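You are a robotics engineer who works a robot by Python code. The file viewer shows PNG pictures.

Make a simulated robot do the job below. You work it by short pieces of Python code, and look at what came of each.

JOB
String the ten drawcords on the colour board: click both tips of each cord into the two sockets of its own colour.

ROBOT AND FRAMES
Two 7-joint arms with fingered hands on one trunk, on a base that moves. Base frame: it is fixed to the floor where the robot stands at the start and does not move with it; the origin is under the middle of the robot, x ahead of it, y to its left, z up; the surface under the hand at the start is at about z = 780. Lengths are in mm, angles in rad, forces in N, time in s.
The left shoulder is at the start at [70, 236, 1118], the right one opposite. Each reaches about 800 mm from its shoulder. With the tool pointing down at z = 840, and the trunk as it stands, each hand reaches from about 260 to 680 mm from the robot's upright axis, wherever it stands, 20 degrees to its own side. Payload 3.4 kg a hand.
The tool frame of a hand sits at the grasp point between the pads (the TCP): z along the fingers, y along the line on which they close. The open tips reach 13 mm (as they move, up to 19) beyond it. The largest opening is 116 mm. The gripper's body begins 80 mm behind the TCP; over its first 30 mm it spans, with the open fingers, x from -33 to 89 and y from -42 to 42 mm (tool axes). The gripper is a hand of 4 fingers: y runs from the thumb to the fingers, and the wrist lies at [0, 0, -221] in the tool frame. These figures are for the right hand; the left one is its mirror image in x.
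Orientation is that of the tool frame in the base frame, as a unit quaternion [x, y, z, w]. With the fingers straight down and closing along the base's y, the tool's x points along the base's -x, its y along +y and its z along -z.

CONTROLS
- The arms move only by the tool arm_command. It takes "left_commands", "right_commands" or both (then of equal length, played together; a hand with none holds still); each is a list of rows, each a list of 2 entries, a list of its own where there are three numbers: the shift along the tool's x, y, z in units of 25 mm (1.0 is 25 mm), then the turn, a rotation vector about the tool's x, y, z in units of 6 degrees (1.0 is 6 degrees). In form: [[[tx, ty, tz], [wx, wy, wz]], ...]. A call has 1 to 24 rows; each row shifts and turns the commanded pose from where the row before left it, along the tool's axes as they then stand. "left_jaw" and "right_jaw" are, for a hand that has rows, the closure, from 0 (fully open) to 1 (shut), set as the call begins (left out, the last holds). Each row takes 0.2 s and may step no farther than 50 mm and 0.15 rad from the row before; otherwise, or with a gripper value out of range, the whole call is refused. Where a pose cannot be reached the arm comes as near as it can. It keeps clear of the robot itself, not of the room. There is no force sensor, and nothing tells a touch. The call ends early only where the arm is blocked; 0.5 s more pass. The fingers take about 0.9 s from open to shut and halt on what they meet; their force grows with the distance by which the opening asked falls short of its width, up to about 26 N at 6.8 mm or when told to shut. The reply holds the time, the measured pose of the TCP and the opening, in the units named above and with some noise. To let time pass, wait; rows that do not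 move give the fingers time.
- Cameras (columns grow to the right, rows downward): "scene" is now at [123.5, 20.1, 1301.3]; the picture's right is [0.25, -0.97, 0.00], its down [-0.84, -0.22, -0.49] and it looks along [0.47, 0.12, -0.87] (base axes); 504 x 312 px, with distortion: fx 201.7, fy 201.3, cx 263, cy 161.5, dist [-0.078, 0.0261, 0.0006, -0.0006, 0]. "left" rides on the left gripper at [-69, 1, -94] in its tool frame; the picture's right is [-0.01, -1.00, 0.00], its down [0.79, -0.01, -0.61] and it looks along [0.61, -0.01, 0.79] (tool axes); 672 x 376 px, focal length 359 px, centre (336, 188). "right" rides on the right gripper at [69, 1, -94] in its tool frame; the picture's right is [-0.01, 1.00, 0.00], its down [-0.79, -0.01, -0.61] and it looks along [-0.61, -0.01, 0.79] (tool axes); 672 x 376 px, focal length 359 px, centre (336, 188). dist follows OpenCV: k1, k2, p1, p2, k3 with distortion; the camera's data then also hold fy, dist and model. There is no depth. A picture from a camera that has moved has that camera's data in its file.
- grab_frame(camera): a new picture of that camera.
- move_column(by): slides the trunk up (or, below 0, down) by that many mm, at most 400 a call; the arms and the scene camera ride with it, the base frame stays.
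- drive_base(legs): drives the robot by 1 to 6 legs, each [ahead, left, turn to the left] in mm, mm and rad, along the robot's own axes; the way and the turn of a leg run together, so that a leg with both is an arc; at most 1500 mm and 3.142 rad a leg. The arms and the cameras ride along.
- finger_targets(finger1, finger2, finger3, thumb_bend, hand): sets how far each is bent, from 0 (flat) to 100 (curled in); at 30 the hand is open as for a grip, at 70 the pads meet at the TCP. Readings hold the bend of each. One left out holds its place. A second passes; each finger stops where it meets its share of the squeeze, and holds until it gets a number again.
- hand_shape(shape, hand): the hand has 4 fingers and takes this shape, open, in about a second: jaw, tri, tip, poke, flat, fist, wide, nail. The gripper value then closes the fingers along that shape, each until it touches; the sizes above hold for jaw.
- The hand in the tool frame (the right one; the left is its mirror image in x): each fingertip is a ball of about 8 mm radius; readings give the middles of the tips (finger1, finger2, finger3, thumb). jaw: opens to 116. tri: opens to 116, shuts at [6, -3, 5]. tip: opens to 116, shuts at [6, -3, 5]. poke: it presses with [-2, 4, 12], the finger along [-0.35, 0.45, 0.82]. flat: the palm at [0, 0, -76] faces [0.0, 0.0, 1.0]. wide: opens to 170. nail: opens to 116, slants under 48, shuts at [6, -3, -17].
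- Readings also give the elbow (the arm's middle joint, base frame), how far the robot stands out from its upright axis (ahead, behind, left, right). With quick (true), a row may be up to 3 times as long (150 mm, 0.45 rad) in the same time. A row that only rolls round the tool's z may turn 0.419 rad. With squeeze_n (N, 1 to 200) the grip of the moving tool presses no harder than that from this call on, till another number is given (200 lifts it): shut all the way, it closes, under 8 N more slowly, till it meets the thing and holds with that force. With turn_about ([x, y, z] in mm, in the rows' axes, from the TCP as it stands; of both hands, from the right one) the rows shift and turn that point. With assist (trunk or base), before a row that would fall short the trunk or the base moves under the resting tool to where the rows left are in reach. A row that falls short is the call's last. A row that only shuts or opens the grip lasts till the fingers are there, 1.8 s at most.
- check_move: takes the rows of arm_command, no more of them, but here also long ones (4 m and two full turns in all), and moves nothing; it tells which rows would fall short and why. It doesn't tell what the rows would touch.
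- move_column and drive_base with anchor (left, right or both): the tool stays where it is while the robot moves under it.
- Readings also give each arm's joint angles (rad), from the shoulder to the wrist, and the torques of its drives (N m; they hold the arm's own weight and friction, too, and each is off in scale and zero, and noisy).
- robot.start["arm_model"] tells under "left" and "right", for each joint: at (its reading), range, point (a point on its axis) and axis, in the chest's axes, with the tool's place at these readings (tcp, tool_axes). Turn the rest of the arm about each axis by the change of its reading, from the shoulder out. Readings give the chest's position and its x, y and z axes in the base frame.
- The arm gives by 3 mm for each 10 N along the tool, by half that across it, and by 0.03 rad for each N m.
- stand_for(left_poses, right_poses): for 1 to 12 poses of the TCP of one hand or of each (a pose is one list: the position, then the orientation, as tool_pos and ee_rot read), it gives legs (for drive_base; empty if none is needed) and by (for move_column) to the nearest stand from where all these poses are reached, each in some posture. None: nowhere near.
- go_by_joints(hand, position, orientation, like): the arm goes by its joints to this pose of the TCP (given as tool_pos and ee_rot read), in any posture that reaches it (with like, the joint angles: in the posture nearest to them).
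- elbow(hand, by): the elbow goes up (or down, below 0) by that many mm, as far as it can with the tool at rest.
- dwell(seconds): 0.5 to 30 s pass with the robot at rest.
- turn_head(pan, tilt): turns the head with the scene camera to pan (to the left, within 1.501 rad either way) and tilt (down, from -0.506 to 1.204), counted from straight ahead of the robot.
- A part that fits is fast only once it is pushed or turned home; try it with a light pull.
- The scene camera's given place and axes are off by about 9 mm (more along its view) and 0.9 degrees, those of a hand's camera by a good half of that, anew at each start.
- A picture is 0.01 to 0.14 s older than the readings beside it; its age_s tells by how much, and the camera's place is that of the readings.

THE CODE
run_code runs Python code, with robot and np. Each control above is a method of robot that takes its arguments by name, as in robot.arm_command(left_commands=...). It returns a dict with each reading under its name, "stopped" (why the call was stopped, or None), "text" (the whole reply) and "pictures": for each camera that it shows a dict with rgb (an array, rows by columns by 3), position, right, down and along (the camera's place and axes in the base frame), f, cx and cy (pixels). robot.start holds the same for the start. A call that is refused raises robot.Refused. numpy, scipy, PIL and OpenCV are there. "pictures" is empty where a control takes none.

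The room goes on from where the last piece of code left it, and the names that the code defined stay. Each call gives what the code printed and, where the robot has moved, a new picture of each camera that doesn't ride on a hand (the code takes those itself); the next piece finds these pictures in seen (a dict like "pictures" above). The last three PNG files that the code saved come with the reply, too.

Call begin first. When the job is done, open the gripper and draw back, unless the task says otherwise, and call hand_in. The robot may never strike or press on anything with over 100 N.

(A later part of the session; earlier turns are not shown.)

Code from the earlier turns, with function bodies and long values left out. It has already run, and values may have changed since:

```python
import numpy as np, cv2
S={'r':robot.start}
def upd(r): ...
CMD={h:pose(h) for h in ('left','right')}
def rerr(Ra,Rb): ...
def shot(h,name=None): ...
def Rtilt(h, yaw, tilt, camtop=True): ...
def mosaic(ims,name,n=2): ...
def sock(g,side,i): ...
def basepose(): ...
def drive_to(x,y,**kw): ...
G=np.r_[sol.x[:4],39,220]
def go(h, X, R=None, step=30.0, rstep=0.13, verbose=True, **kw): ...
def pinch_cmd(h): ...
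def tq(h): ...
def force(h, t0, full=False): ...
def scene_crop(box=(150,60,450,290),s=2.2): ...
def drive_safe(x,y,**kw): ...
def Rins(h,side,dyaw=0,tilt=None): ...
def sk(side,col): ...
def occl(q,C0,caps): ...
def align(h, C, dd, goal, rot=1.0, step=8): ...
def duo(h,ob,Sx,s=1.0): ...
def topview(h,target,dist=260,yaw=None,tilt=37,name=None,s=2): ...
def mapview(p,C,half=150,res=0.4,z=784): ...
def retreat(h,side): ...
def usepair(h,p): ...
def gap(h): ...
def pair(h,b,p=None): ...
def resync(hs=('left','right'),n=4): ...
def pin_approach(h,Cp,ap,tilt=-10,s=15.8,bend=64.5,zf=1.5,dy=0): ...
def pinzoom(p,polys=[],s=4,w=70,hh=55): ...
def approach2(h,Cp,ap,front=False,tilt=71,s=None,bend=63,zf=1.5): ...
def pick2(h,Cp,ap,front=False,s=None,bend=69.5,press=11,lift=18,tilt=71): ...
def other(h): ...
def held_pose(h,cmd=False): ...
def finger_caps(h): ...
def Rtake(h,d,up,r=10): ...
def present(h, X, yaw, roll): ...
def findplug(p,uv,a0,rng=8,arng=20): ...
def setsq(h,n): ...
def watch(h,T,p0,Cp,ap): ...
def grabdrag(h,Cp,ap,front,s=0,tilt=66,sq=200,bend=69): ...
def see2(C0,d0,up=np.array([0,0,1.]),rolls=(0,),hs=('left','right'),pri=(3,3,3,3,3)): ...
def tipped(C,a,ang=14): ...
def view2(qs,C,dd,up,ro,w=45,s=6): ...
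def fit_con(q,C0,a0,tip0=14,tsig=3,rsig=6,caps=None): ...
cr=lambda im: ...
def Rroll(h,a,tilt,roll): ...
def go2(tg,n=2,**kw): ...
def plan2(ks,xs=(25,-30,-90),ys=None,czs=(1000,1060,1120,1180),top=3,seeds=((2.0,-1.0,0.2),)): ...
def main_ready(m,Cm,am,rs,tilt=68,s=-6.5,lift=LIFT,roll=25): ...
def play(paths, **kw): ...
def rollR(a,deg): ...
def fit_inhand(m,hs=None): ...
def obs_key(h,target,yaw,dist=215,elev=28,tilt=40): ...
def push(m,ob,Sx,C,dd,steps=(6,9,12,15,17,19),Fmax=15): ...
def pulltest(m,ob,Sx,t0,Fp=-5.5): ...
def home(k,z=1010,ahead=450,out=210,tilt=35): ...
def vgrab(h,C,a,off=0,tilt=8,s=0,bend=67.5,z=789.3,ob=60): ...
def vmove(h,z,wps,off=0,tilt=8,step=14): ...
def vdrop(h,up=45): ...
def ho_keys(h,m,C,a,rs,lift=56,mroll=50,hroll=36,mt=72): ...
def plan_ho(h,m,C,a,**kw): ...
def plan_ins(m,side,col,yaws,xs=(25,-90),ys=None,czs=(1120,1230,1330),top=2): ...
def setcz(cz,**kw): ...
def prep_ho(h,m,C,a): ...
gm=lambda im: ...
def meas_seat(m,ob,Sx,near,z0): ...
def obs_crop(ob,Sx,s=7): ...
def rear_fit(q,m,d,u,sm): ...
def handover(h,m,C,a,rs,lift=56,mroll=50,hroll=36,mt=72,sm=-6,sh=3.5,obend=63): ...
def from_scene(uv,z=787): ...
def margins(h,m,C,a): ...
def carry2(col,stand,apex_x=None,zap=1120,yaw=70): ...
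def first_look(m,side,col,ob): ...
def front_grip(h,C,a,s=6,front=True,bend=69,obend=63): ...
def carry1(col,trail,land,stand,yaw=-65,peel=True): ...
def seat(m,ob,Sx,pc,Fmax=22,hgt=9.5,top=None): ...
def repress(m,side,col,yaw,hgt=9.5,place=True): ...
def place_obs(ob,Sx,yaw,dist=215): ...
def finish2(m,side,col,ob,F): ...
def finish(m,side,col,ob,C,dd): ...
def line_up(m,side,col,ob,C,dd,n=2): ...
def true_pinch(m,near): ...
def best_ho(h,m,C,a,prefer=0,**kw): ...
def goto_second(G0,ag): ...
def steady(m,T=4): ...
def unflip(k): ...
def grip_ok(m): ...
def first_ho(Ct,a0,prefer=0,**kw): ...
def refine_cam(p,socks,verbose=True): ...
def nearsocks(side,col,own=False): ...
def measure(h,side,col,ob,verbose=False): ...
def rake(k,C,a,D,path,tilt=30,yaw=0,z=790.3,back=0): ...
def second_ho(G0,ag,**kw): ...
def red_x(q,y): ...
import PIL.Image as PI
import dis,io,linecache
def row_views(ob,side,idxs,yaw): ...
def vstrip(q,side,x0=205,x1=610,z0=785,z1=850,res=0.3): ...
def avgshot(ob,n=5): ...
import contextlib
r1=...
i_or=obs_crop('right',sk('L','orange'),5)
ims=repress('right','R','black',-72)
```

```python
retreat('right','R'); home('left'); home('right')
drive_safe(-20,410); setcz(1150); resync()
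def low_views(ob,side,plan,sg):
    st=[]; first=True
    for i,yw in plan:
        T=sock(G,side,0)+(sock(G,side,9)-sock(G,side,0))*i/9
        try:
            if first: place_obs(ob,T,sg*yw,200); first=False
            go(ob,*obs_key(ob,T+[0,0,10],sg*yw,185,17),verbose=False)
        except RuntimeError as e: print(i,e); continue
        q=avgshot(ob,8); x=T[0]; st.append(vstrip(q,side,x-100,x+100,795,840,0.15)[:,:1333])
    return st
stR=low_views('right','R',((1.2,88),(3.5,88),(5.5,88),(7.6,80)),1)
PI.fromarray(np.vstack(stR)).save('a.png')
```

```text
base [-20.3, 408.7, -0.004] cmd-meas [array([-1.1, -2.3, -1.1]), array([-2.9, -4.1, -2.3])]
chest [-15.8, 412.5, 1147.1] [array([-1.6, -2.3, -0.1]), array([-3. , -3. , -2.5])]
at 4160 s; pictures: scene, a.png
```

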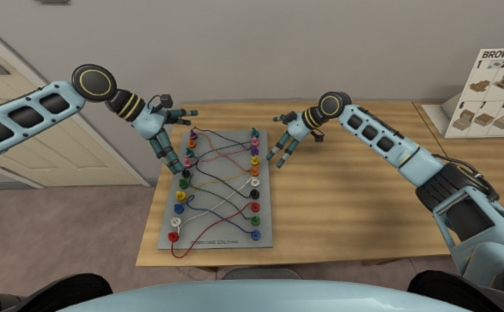

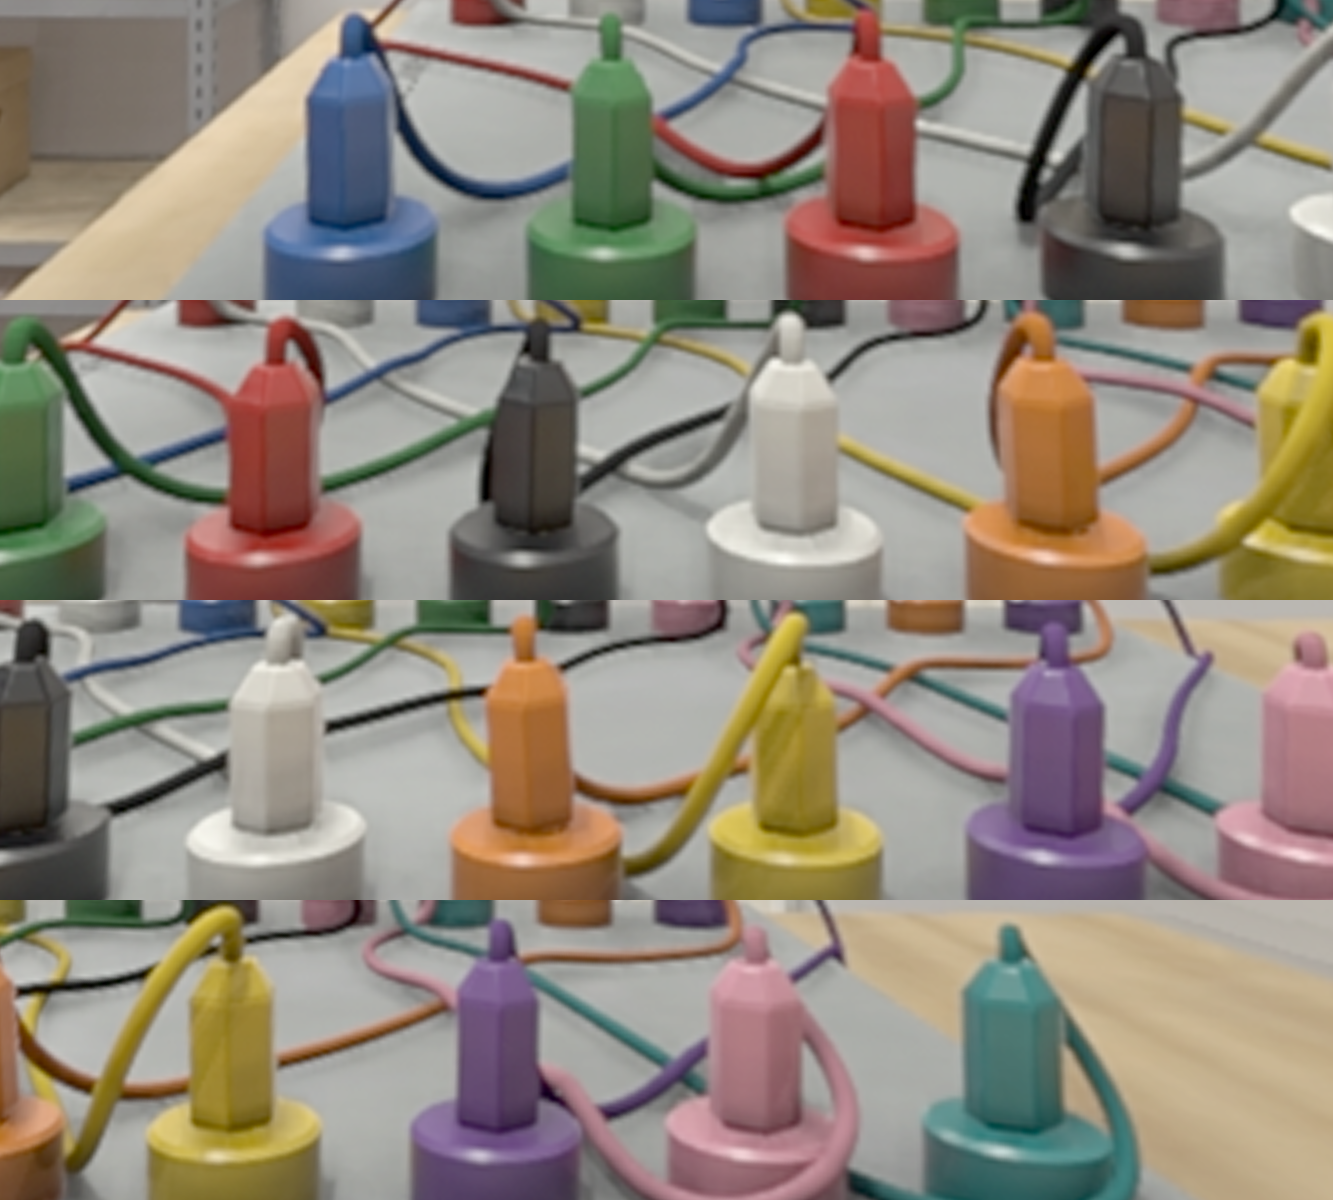

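```python
def unobs(ob):
    sg=1 if ob=='left' else -1
    X=pinch_cmd(ob); go(ob,[X[0]-30,X[1]+sg*35,X[2]+55],verbose=False)
    b=basepose(); W=np.array([np.clip(X[0]-60,b[0]+400,b[0]+540),X[1]+sg*70,X[2]+125])
    go(ob,W,Rtilt(ob,-sg*86,40,False),verbose=False); go(ob,W,Rtilt(ob,-sg*88,25),verbose=False); home(ob)
unobs('right')
drive_safe(-100,600); setcz(1170); resync()
stL=low_views('left','L',((4,88),(6.5,88),(7.6,76)),-1)
PI.fromarray(np.vstack(stL)).save('a.png')
```

```text
base [-86.7, 413.8, -0.001] cmd-meas [array([ 1.5,  5.3, -0.1]), array([1. , 4.2, 0.7])]
base [-100.0, 603.0, 0.006] cmd-meas [array([ 0.6,  6.5, -0.8]), array([2.7, 5.5, 1.3])]
chest [-97.7, 603.1, 1168.4] [array([1.1, 7.1, 0.1]), array([3.4, 5.7, 0.4])]
at 4189 s; pictures: scene, a.png
```

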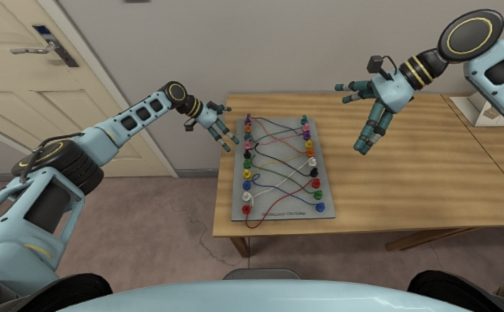

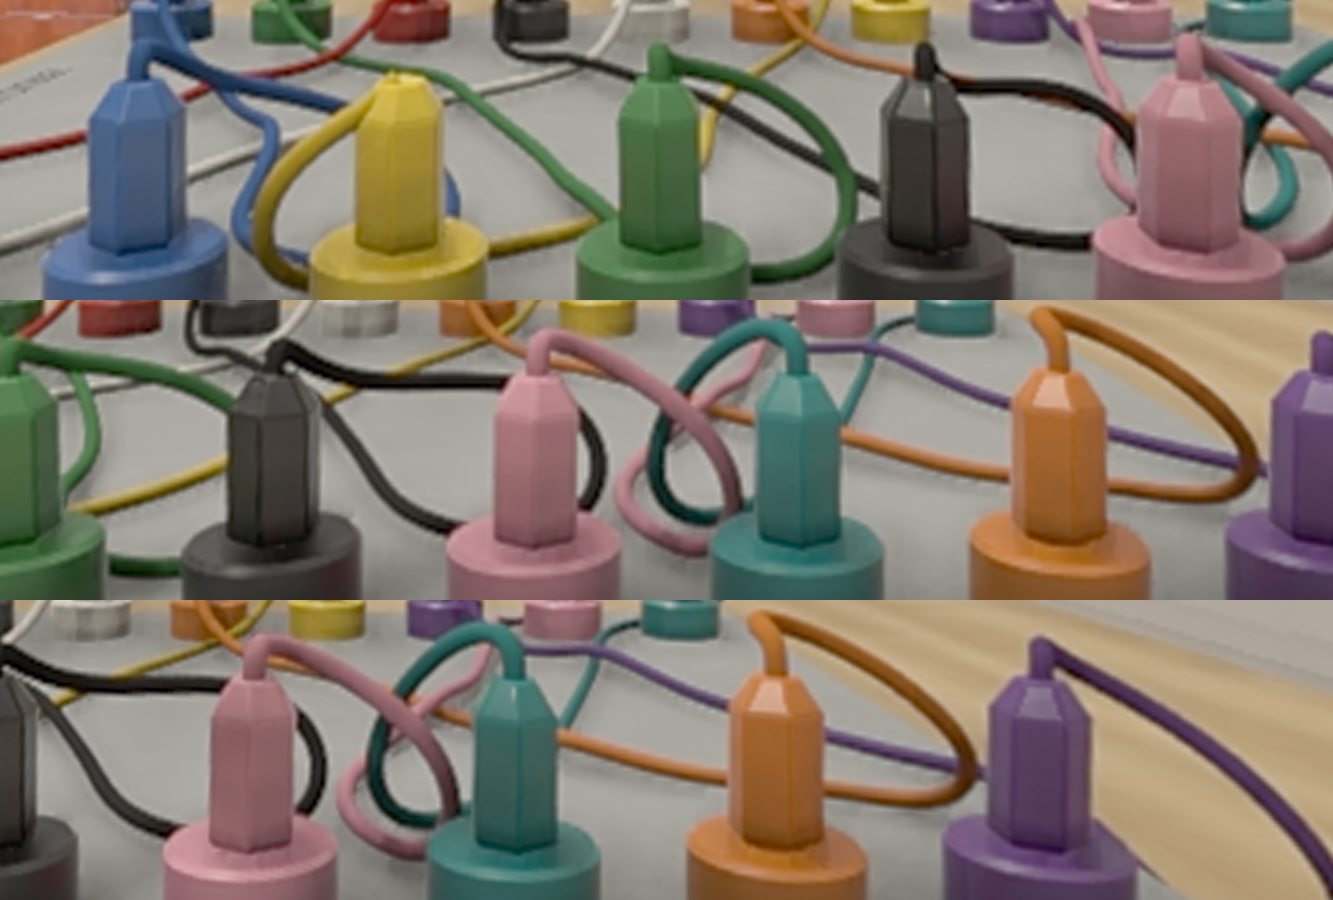

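```python
unobs('left')
with contextlib.redirect_stdout(io.StringIO()):
    rr={c:plan_ins('right','R',c,(-72,),xs=(20,-30,-90,-130)) for c in ('orange','white','black')}
for c,r in rr.items():
    for y,l in r.items(): print(c,y,[(round(float(e[0]),2),)+tuple(e[1:4]) for e in l[:8]])
```

```text
orange -72 [(0.81, 20, 420, 1330), (0.8, -90, 420, 1120), (0.76, -90, 500, 1120), (0.74, -30, 420, 1230), (0.67, -130, 500, 1120), (0.67, -90, 500, 1230), (0.66, -30, 360, 1230), (0.65, -30, 420, 1330)]
white -72 [(0.84, -90, 500, 1230), (0.81, -90, 420, 1230), (0.8, -130, 420, 1120), (0.79, -30, 420, 1330), (0.76, -130, 500, 1120), (0.72, -90, 500, 1120), (0.69, -90, 360, 1120), (0.68, -90, 600, 1120)]
black -72 [(0.83, -130, 500, 1230), (0.81, -130, 420, 1230), (0.79, -90, 500, 1330), (0.75, -90, 420, 1330), (0.74, -90, 600, 1120), (0.73, -130, 500, 1120), (0.72, -30, 420, 1330), (0.7, -90, 500, 1230)]
at 4199 s; pictures: scene
```

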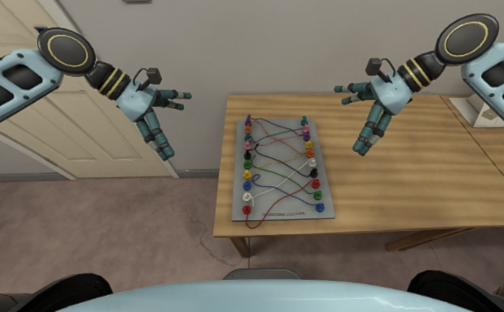

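```python
drive_safe(-90,480); setcz(1190); resync()
def pull_prep(m,side,col,yaw,place=True):
    ob=other(m); Sx=sk(side,col); Ri=Rins(m,side,tilt=70); o=np.array([0,-1. if side=='R' else 1,0])
    if np.linalg.norm(rerr(CMD[m][1],Ri))>0.5:
        go(m,Sx+o*60+[0,0,170],Rtilt(m,90 if side=='R' else -90,15),verbose=False); go(m,Sx+o*50+[0,0,160],Ri,verbose=False)
    go(m,Sx+o*8+[0,0,80],Ri,verbose=False); pair(m,63); go(m,Sx+[0,0,50],Ri,verbose=False)
    if place: place_obs(ob,Sx,yaw)
    else: go(ob,*obs_key(ob,Sx+[0,0,10],yaw),verbose=False)
    near=nearsocks(side,col); pc=true_pinch(m,near); go(m,pinch_cmd(m)+(Sx+[0,0,36]-pc),step=8,verbose=False); pc=true_pinch(m,near)
    a=obs_crop(ob,Sx,5)
    go(m,pinch_cmd(m)+(Sx+[0,0,15]-pc),step=7,verbose=False); pc=true_pinch(m,near); print('pinch-S',pc-Sx,'gap',gap(m))
    return [a,obs_crop(ob,Sx,5)]
m,ob='right','left'
ims=pull_prep(m,'R','orange',-72)
mosaic(ims+[cv2.resize(gm(shot(m)['rgb'])[::-1,::-1][0:376,148:524],(360,360))[:,50:310]],'a.png',3)
```

```text
base [-87.1, 474.8, -0.01] cmd-meas [array([ 5.3, -4.2, -0.8]), array([ 1.9, -6.3,  2. ])]
pinch-S [ 0.2  1.4 14.9] gap 37.9
at 4225 s; pictures: scene, a.png
```

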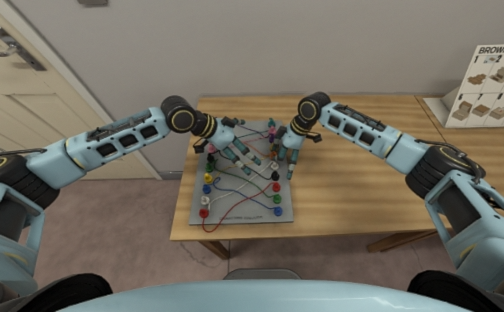

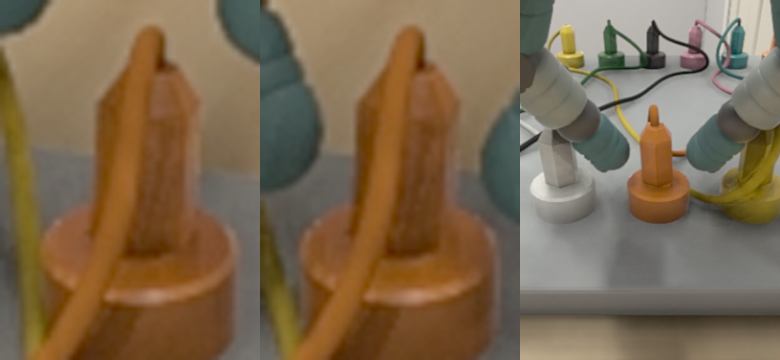

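```python
def avgtq(m,n=4):
    T=[]
    for i in range(n): shot(m); T.append(tq(m))
    return np.mean(T,0)
def pull(m,side,col,Fmax=3.0,steps=(1,2,3,4,5)):
    ob=other(m); Sx=sk(side,col); X=pinch_cmd(m); R=CMD[m][1]
    t00=avgtq(m); pair(m,71); t0=avgtq(m); ims=[obs_crop(ob,Sx,5)]; log=[('closed',round(force(m,t00),1),round(gap(m),1))]
    for s in steps:
        play({m:[(X+[0,0,s],R)]}); F=np.mean([(shot(m),force(m,t0))[1] for i in range(4)]); log.append((s,round(F,1),round(gap(m),1))); ims.append(obs_crop(ob,Sx,5))
        if -F>Fmax: break
    play({m:[(X,R)]}); pair(m,63); ims.append(obs_crop(ob,Sx,5)); print(col,log); return ims
ims=pull(m,'R','orange')
mosaic(ims,'a.png',4)
```

```text
orange [('closed', 0.4, 24.0), (1, np.float64(1.1), 24.0), (2, np.float64(-2.8), 24.0), (3, np.float64(-3.6), 24.0)]
at 4229 s; pictures: scene, a.png
```

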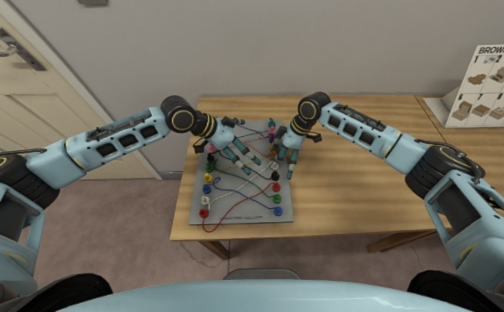

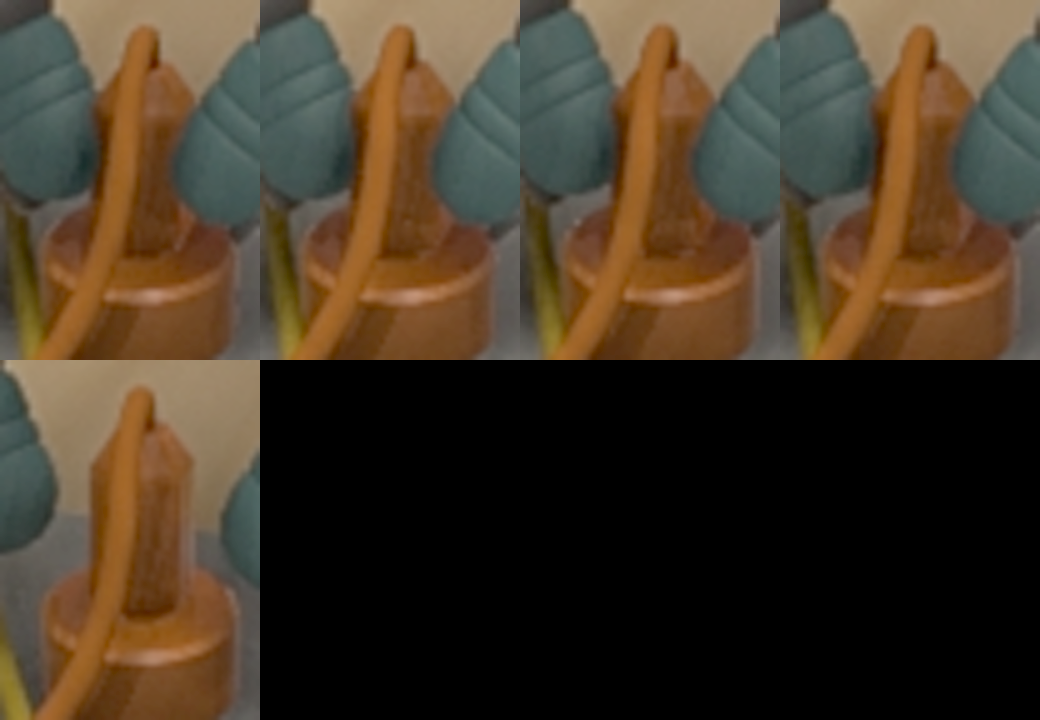

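```python
out=[]
for col in ('white','black'):
    go(m,pinch_cmd(m)+[0,-3,25],step=8,verbose=False); go(m,pinch_cmd(m)+[0,-5,35],step=14,verbose=False)
    i0=pull_prep(m,'R',col,-72,place=False)
    i1=pull(m,'R',col); out+=[i0[0],i1[0],i1[-2],i1[-1]]
mosaic(out,'a.png',4)
```

```text
pinch-S [-0.  -0.2 15.3] gap 35.8
white [('closed', 0.5, 22.6), (1, np.float64(-1.3), 22.6), (2, np.float64(-3.1), 22.6)]
pinch-S [ 0.1  0.  16.2] gap 35.4
black [('closed', 0.6, 23.1), (1, np.float64(-0.4), 23.1), (2, np.float64(-1.3), 23.1), (3, np.float64(-3.0), 23.1)]
at 4252 s; pictures: scene, a.png
```

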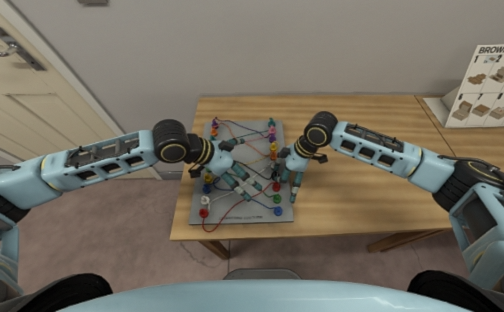

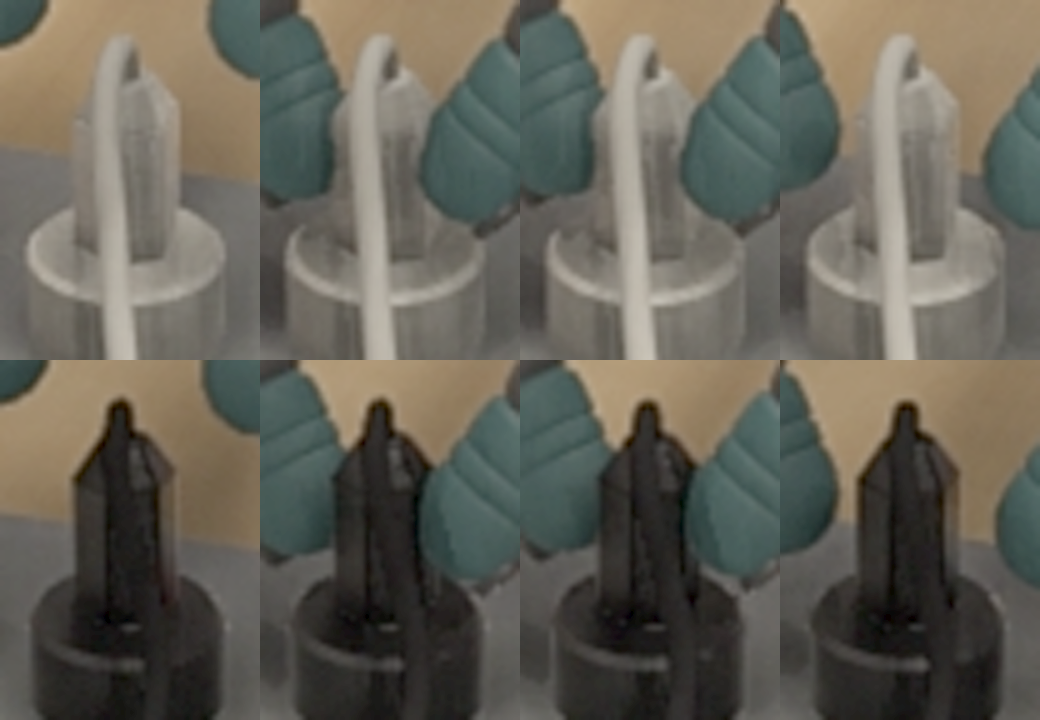

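```python
go(m,pinch_cmd(m)+[0,-3,25],step=8,verbose=False); go(m,pinch_cmd(m)+[0,-5,20],step=14,verbose=False)
retreat('right','R'); home('left'); home('right')
drive_safe(-20,410); setcz(1150); resync()
upd(robot.dwell(seconds=30))
stR2=low_views('right','R',((1.2,88),(3.5,88),(5.5,88),(7.6,80)),1)
PI.fromarray(np.vstack(stR2)).save('a.png')
```

```text
base [-94.2, 411.3, 0.004] cmd-meas [array([-7.5,  2.2,  0.9]), array([-3.8,  2.7, -0.3])]
base [-22.3, 416.3, 0.0] cmd-meas [array([-7.8,  9.7, -0.9]), array([-2.8,  9.9, -1.2])]
chest [-18.9, 412.9, 1148.5] [array([-8.6,  9.8,  0.5]), array([-4. ,  8.6, -0.7])]
at 4321 s; pictures: scene, a.png
```

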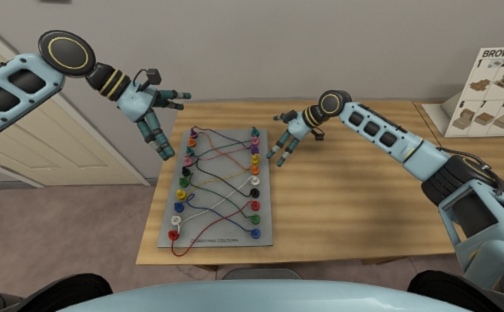

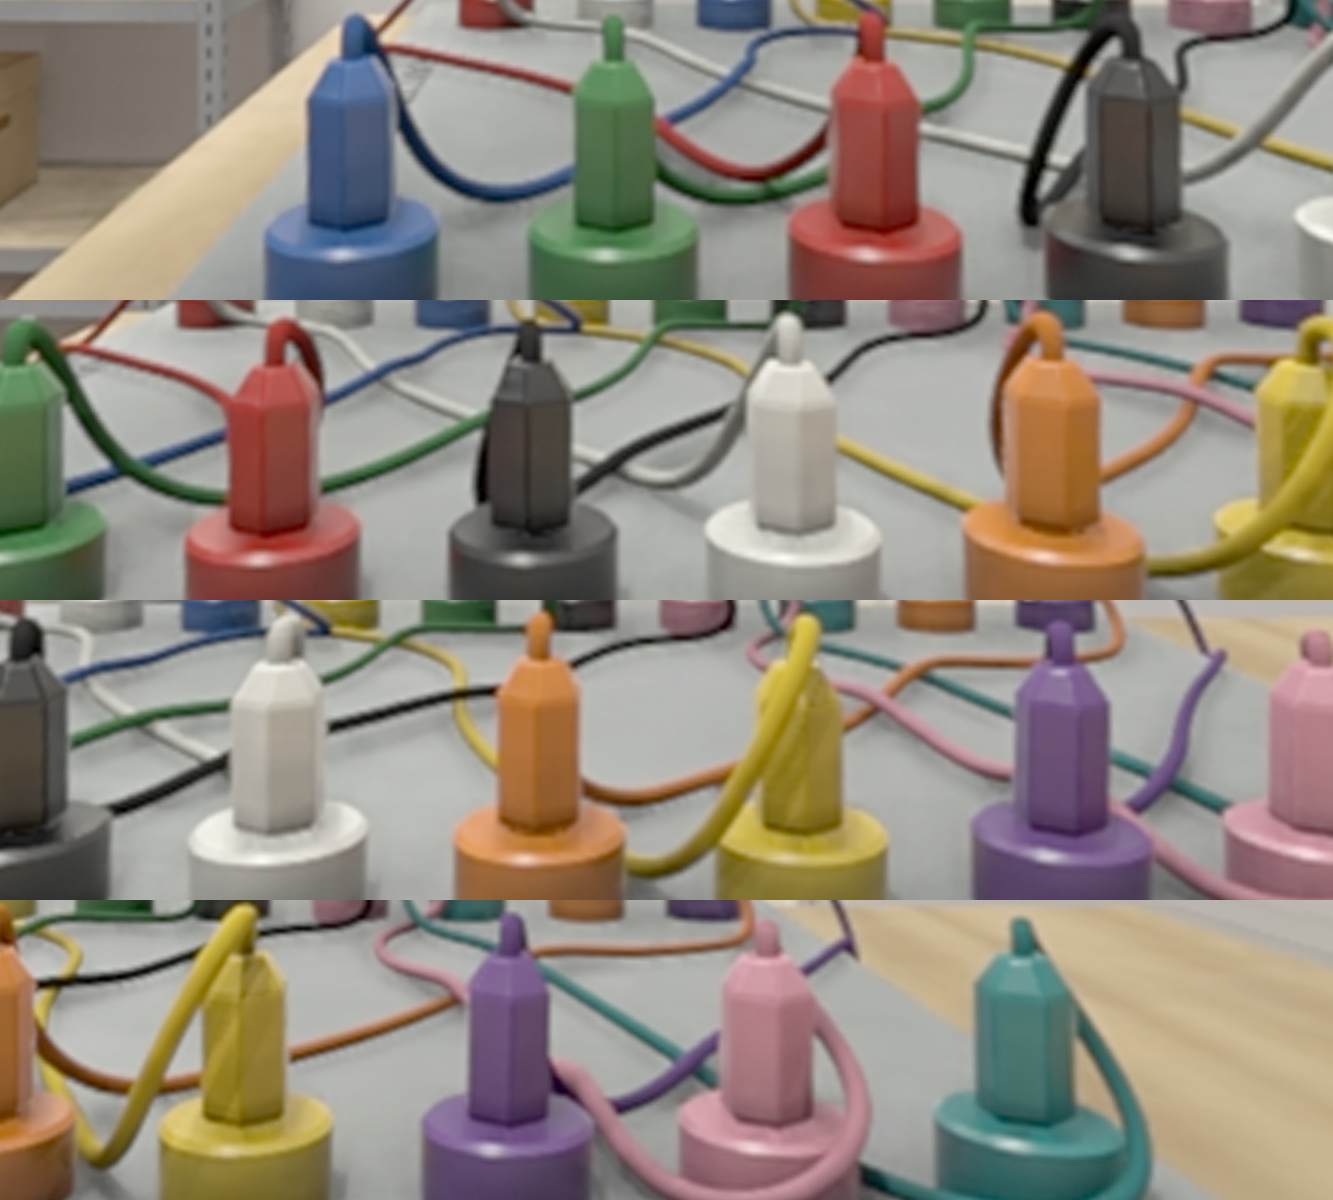

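```python
unobs('right')
drive_safe(-90,420); setcz(1190); resync()
def nudge(m,side,col):
    ob=other(m); Sx=sk(side,col); go(m,pinch_cmd(m)+[0,0,1.5],verbose=False); X=pinch_cmd(m); R=CMD[m][1]
    pair(m,71); t0=avgtq(m); log=[]
    for s in (3,5,7):
        play({m:[(X-[0,0,s],R)]}); F=force(m,t0); log.append((s,round(F,1),round(gap(m),1)))
        if F>6.5: break
    a=obs_crop(ob,Sx,5); play({m:[(X-[0,0,s-2.5],R)]}); pair(m,63); print(col,log); return [a,obs_crop(ob,Sx,5)]
m='right'; out=[]
for j,col in enumerate(('orange','white','black')):
    i0=pull_prep(m,'R',col,-72,place=(j==0)); out+=[i0[0]]+nudge(m,'R',col)
    go(m,pinch_cmd(m)+[0,-3,27],step=8,verbose=False); out.append(obs_crop('left',sk('R',col),5)); go(m,pinch_cmd(m)+[0,-5,35],step=14,verbose=False)
mosaic(out,'a.png',4)
```

```text
base [-89.6, 416.1, 0.001] cmd-meas [array([-0.3, -3.5,  1.1]), array([-3. , -3. ,  1.1])]
chest [-86.0, 415.6, 1190.3] [array([ 1.1, -4.9,  0.1]), array([-2.5, -3.2,  1. ])]
pinch-S [ 0.   0.7 15.6] gap 36.3
orange [(3, 4.5, 25.3), (5, 8.1, 25.3)]
pinch-S [-0.6  1.3 14.9] gap 35.4
white [(3, 2.4, 23.8), (5, 4.9, 22.9), (7, 9.1, 22.9)]
pinch-S [ 0.  -0.8 15. ] gap 35.9
black [(3, 2.0, 23.6), (5, 5.1, 23.6), (7, 7.8, 23.6)]
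at 4390 s; pictures: scene, a.png
```

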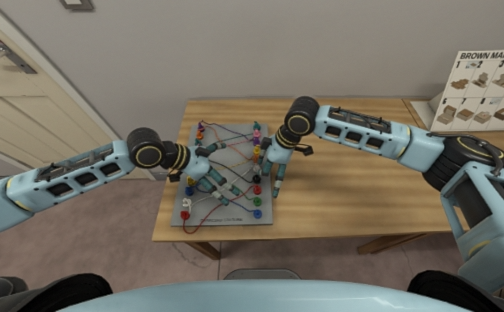

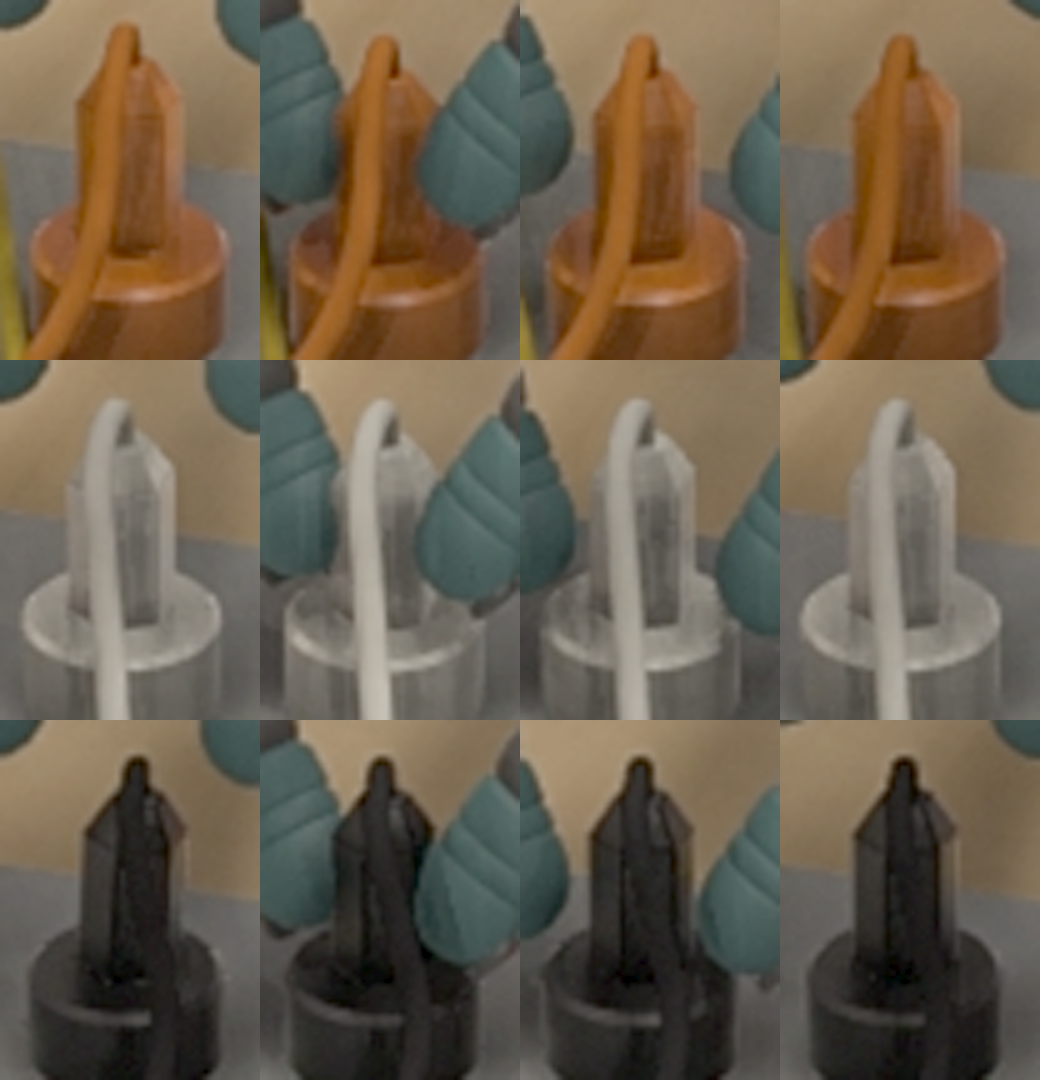

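```python
retreat('right','R'); home('left'); home('right')
drive_safe(20,417); setcz(1120); resync()
m='left'
i0=pull_prep(m,'L','orange',72)
mosaic(i0+[cv2.resize(gm(shot(m)['rgb'])[::-1,::-1][0:376,148:524],(360,360))[:,50:310]],'a.png',3)
```

```text
base [17.0, 418.9, -0.002] cmd-meas [array([ 0.2,  1.9, -1.4]), array([ 0.6, -0.1, -0.8])]
chest [21.1, 415.9, 1124.0] [array([-2.2,  4.1, -2. ]), array([-1.1, -0.5, -1.3])]
pinch-S [ 0.4  0.8 16. ] gap 35.8
at 4439 s; pictures: scene, a.png
```

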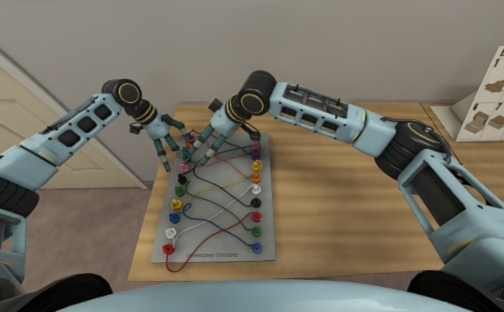

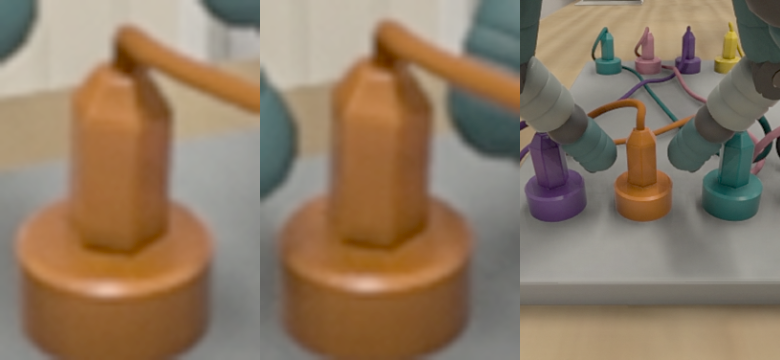

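```python
i1=pull(m,'L','orange',Fmax=2.5)
i2=nudge(m,'L','orange')
go(m,pinch_cmd(m)+[0,4,27],step=8,verbose=False); i3=obs_crop('right',sk('L','orange'),5); go(m,pinch_cmd(m)+[0,6,30],step=14,verbose=False)
mosaic([i1[0],i1[-2]]+i2+[i3],'a.png',5)
```

```text
orange [('closed', 1.2, 23.0), (1, np.float64(-1.2), 23.7), (2, np.float64(-1.2), 23.7), (3, np.float64(-4.3), 23.7)]
orange [(3, 4.9, 22.8), (5, 6.6, 22.8)]
at 4449 s; pictures: scene, a.png
```

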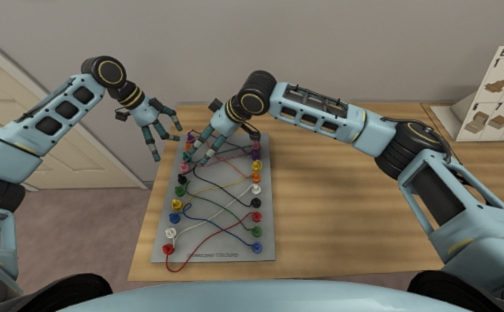

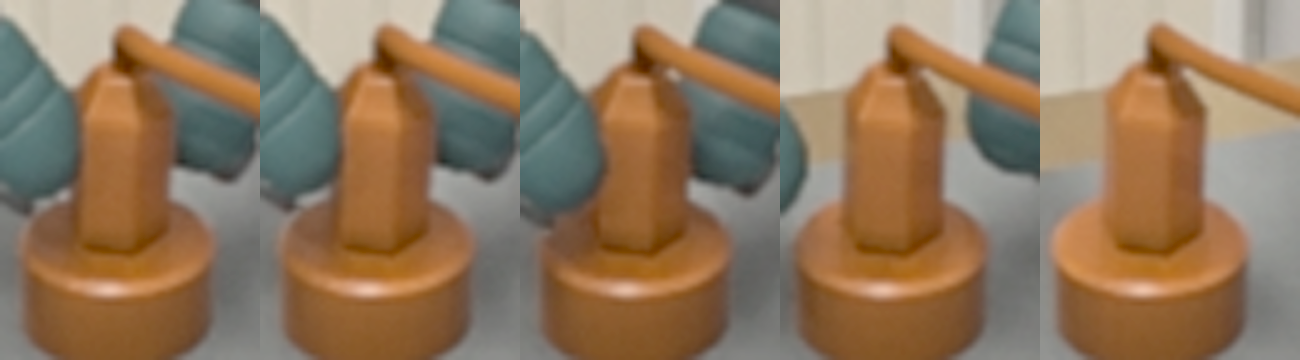

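```python
retreat('left','L'); home('right'); home('left')
drive_safe(-20,410); setcz(1150); resync()
def wide(ob,side,plan,sg):
    st=[]; first=True
    for i,yw in plan:
        T=sock(G,side,0)+(sock(G,side,9)-sock(G,side,0))*i/9
        try:
            if first: place_obs(ob,T,sg*yw,200); first=False
            go(ob,*obs_key(ob,T+[0,0,10],sg*yw,185,17),verbose=False)
        except RuntimeError as e: print(i,e); continue
        q=avgshot(ob,8); x0=206 if i<4 else 402; st.append(vstrip(q,side,x0,x0+200,795,840,0.15)[:,:1333])
    return st
sR=wide('right','R',((2,88),(7,84)),1); unobs('right')
drive_safe(-100,600); setcz(1170); resync()
sL=wide('left','L',((2,88),(6.8,84)),-1); unobs('left')
PI.fromarray(np.vstack(sR+sL)).save('a.png')
```

```text
base [-18.0, 407.1, 0.005] cmd-meas [array([ 4.6, -1.2,  0.5]), array([4.8, 1.4, 0. ])]
chest [-16.6, 406.8, 1149.7] [array([ 2.6, -1.9,  2.6]), array([2.9, 0.2, 1.8])]
base [-87.8, 405.7, 0.001] cmd-meas [array([-0.1, -2. ,  0.3]), array([ 1.1, -0.4,  0.2])]
base [-101.1, 604.4, -0.01] cmd-meas [array([ 1.8, -2.9,  0.1]), array([-0.2, -1.3,  0. ])]
chest [-98.6, 605.6, 1169.1] [array([ 1.5, -3.7,  0.2]), array([-0.4, -2. , -0.5])]
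at 4519 s; pictures: scene, a.png
```

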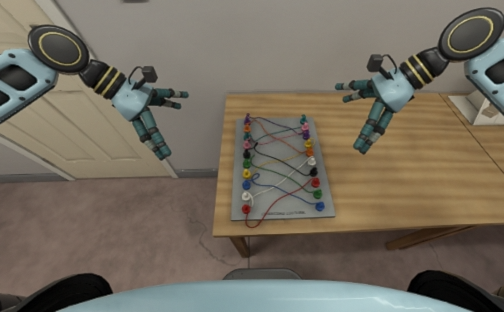

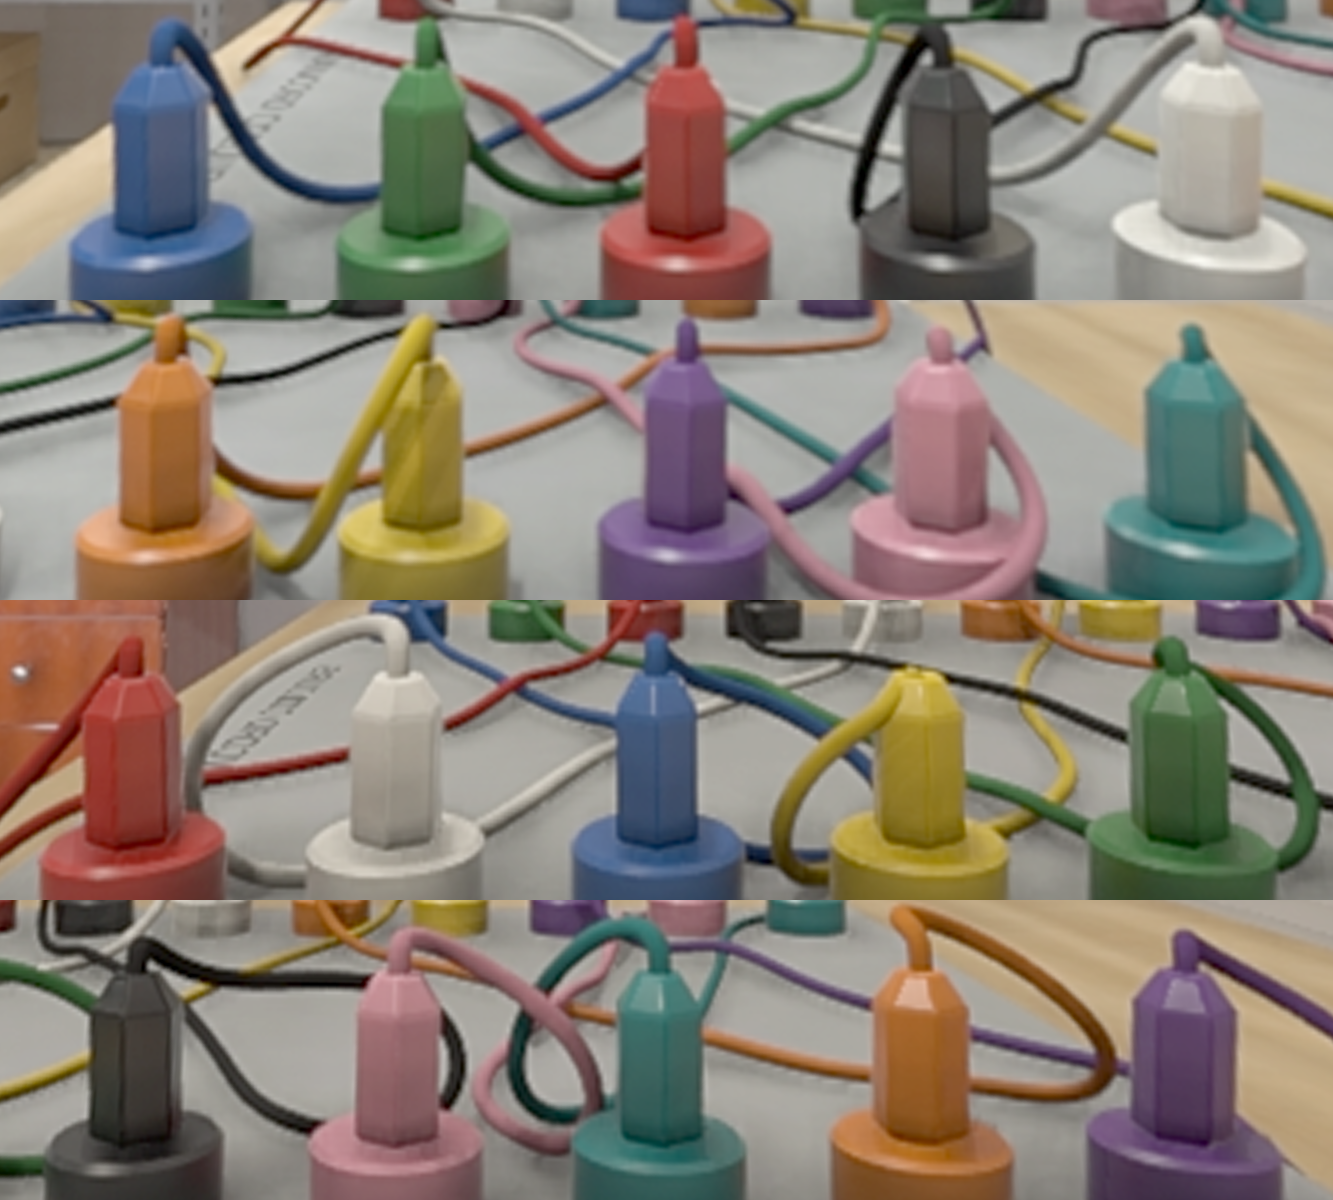

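```python
for hd in ('left','right'): upd(robot.hand_shape(shape='jaw',hand=hd))
z=[[[0,0,0],[0,0,0]]]*3
upd(robot.arm_command(left_commands=z,right_commands=z,left_jaw=0,right_jaw=0))
drive_to(-250,560); upd(robot.dwell(seconds=2))
print({k_:v for k_,v in S['r'].items() if 'opening' in k_ or 'tool_pos' in k_})
PI.fromarray(scene_crop((170,70,370,220),4)).save('a.png')
```

```text
base [-249.9, 557.5, 0.006] cmd-meas [array([-4.9,  2.1, -1.5]), array([-2.1,  2.7, -0.9])]
{'left_tool_pos': [203.2, 760.0, 1025.9], 'right_tool_pos': [204.1, 360.7, 1045.8]}
at 4525 s; pictures: scene, a.png
```

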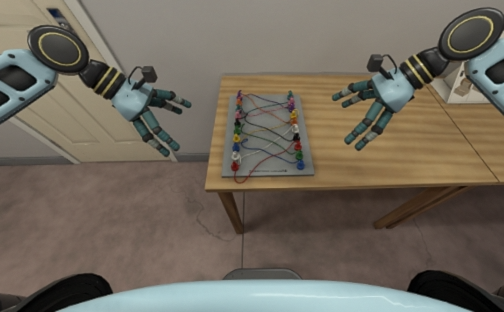

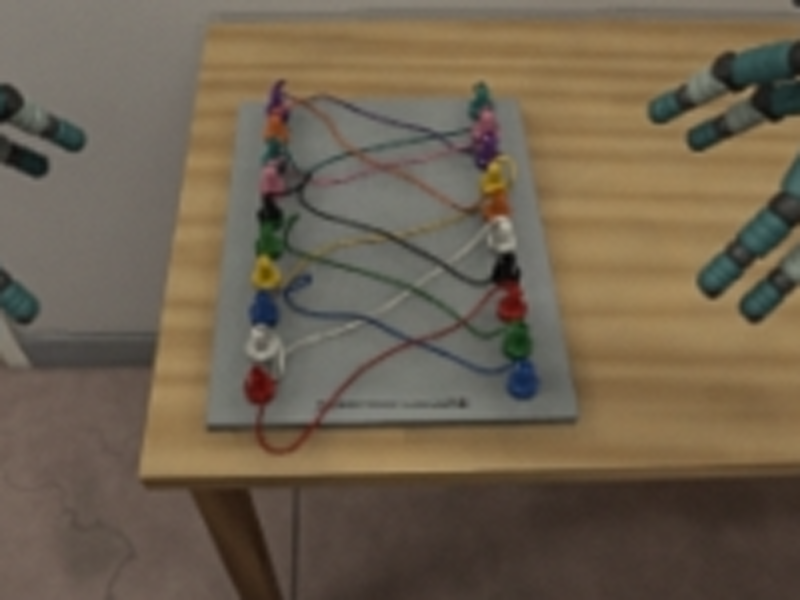

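Request:
hand_in()

```text
Handed in.
```

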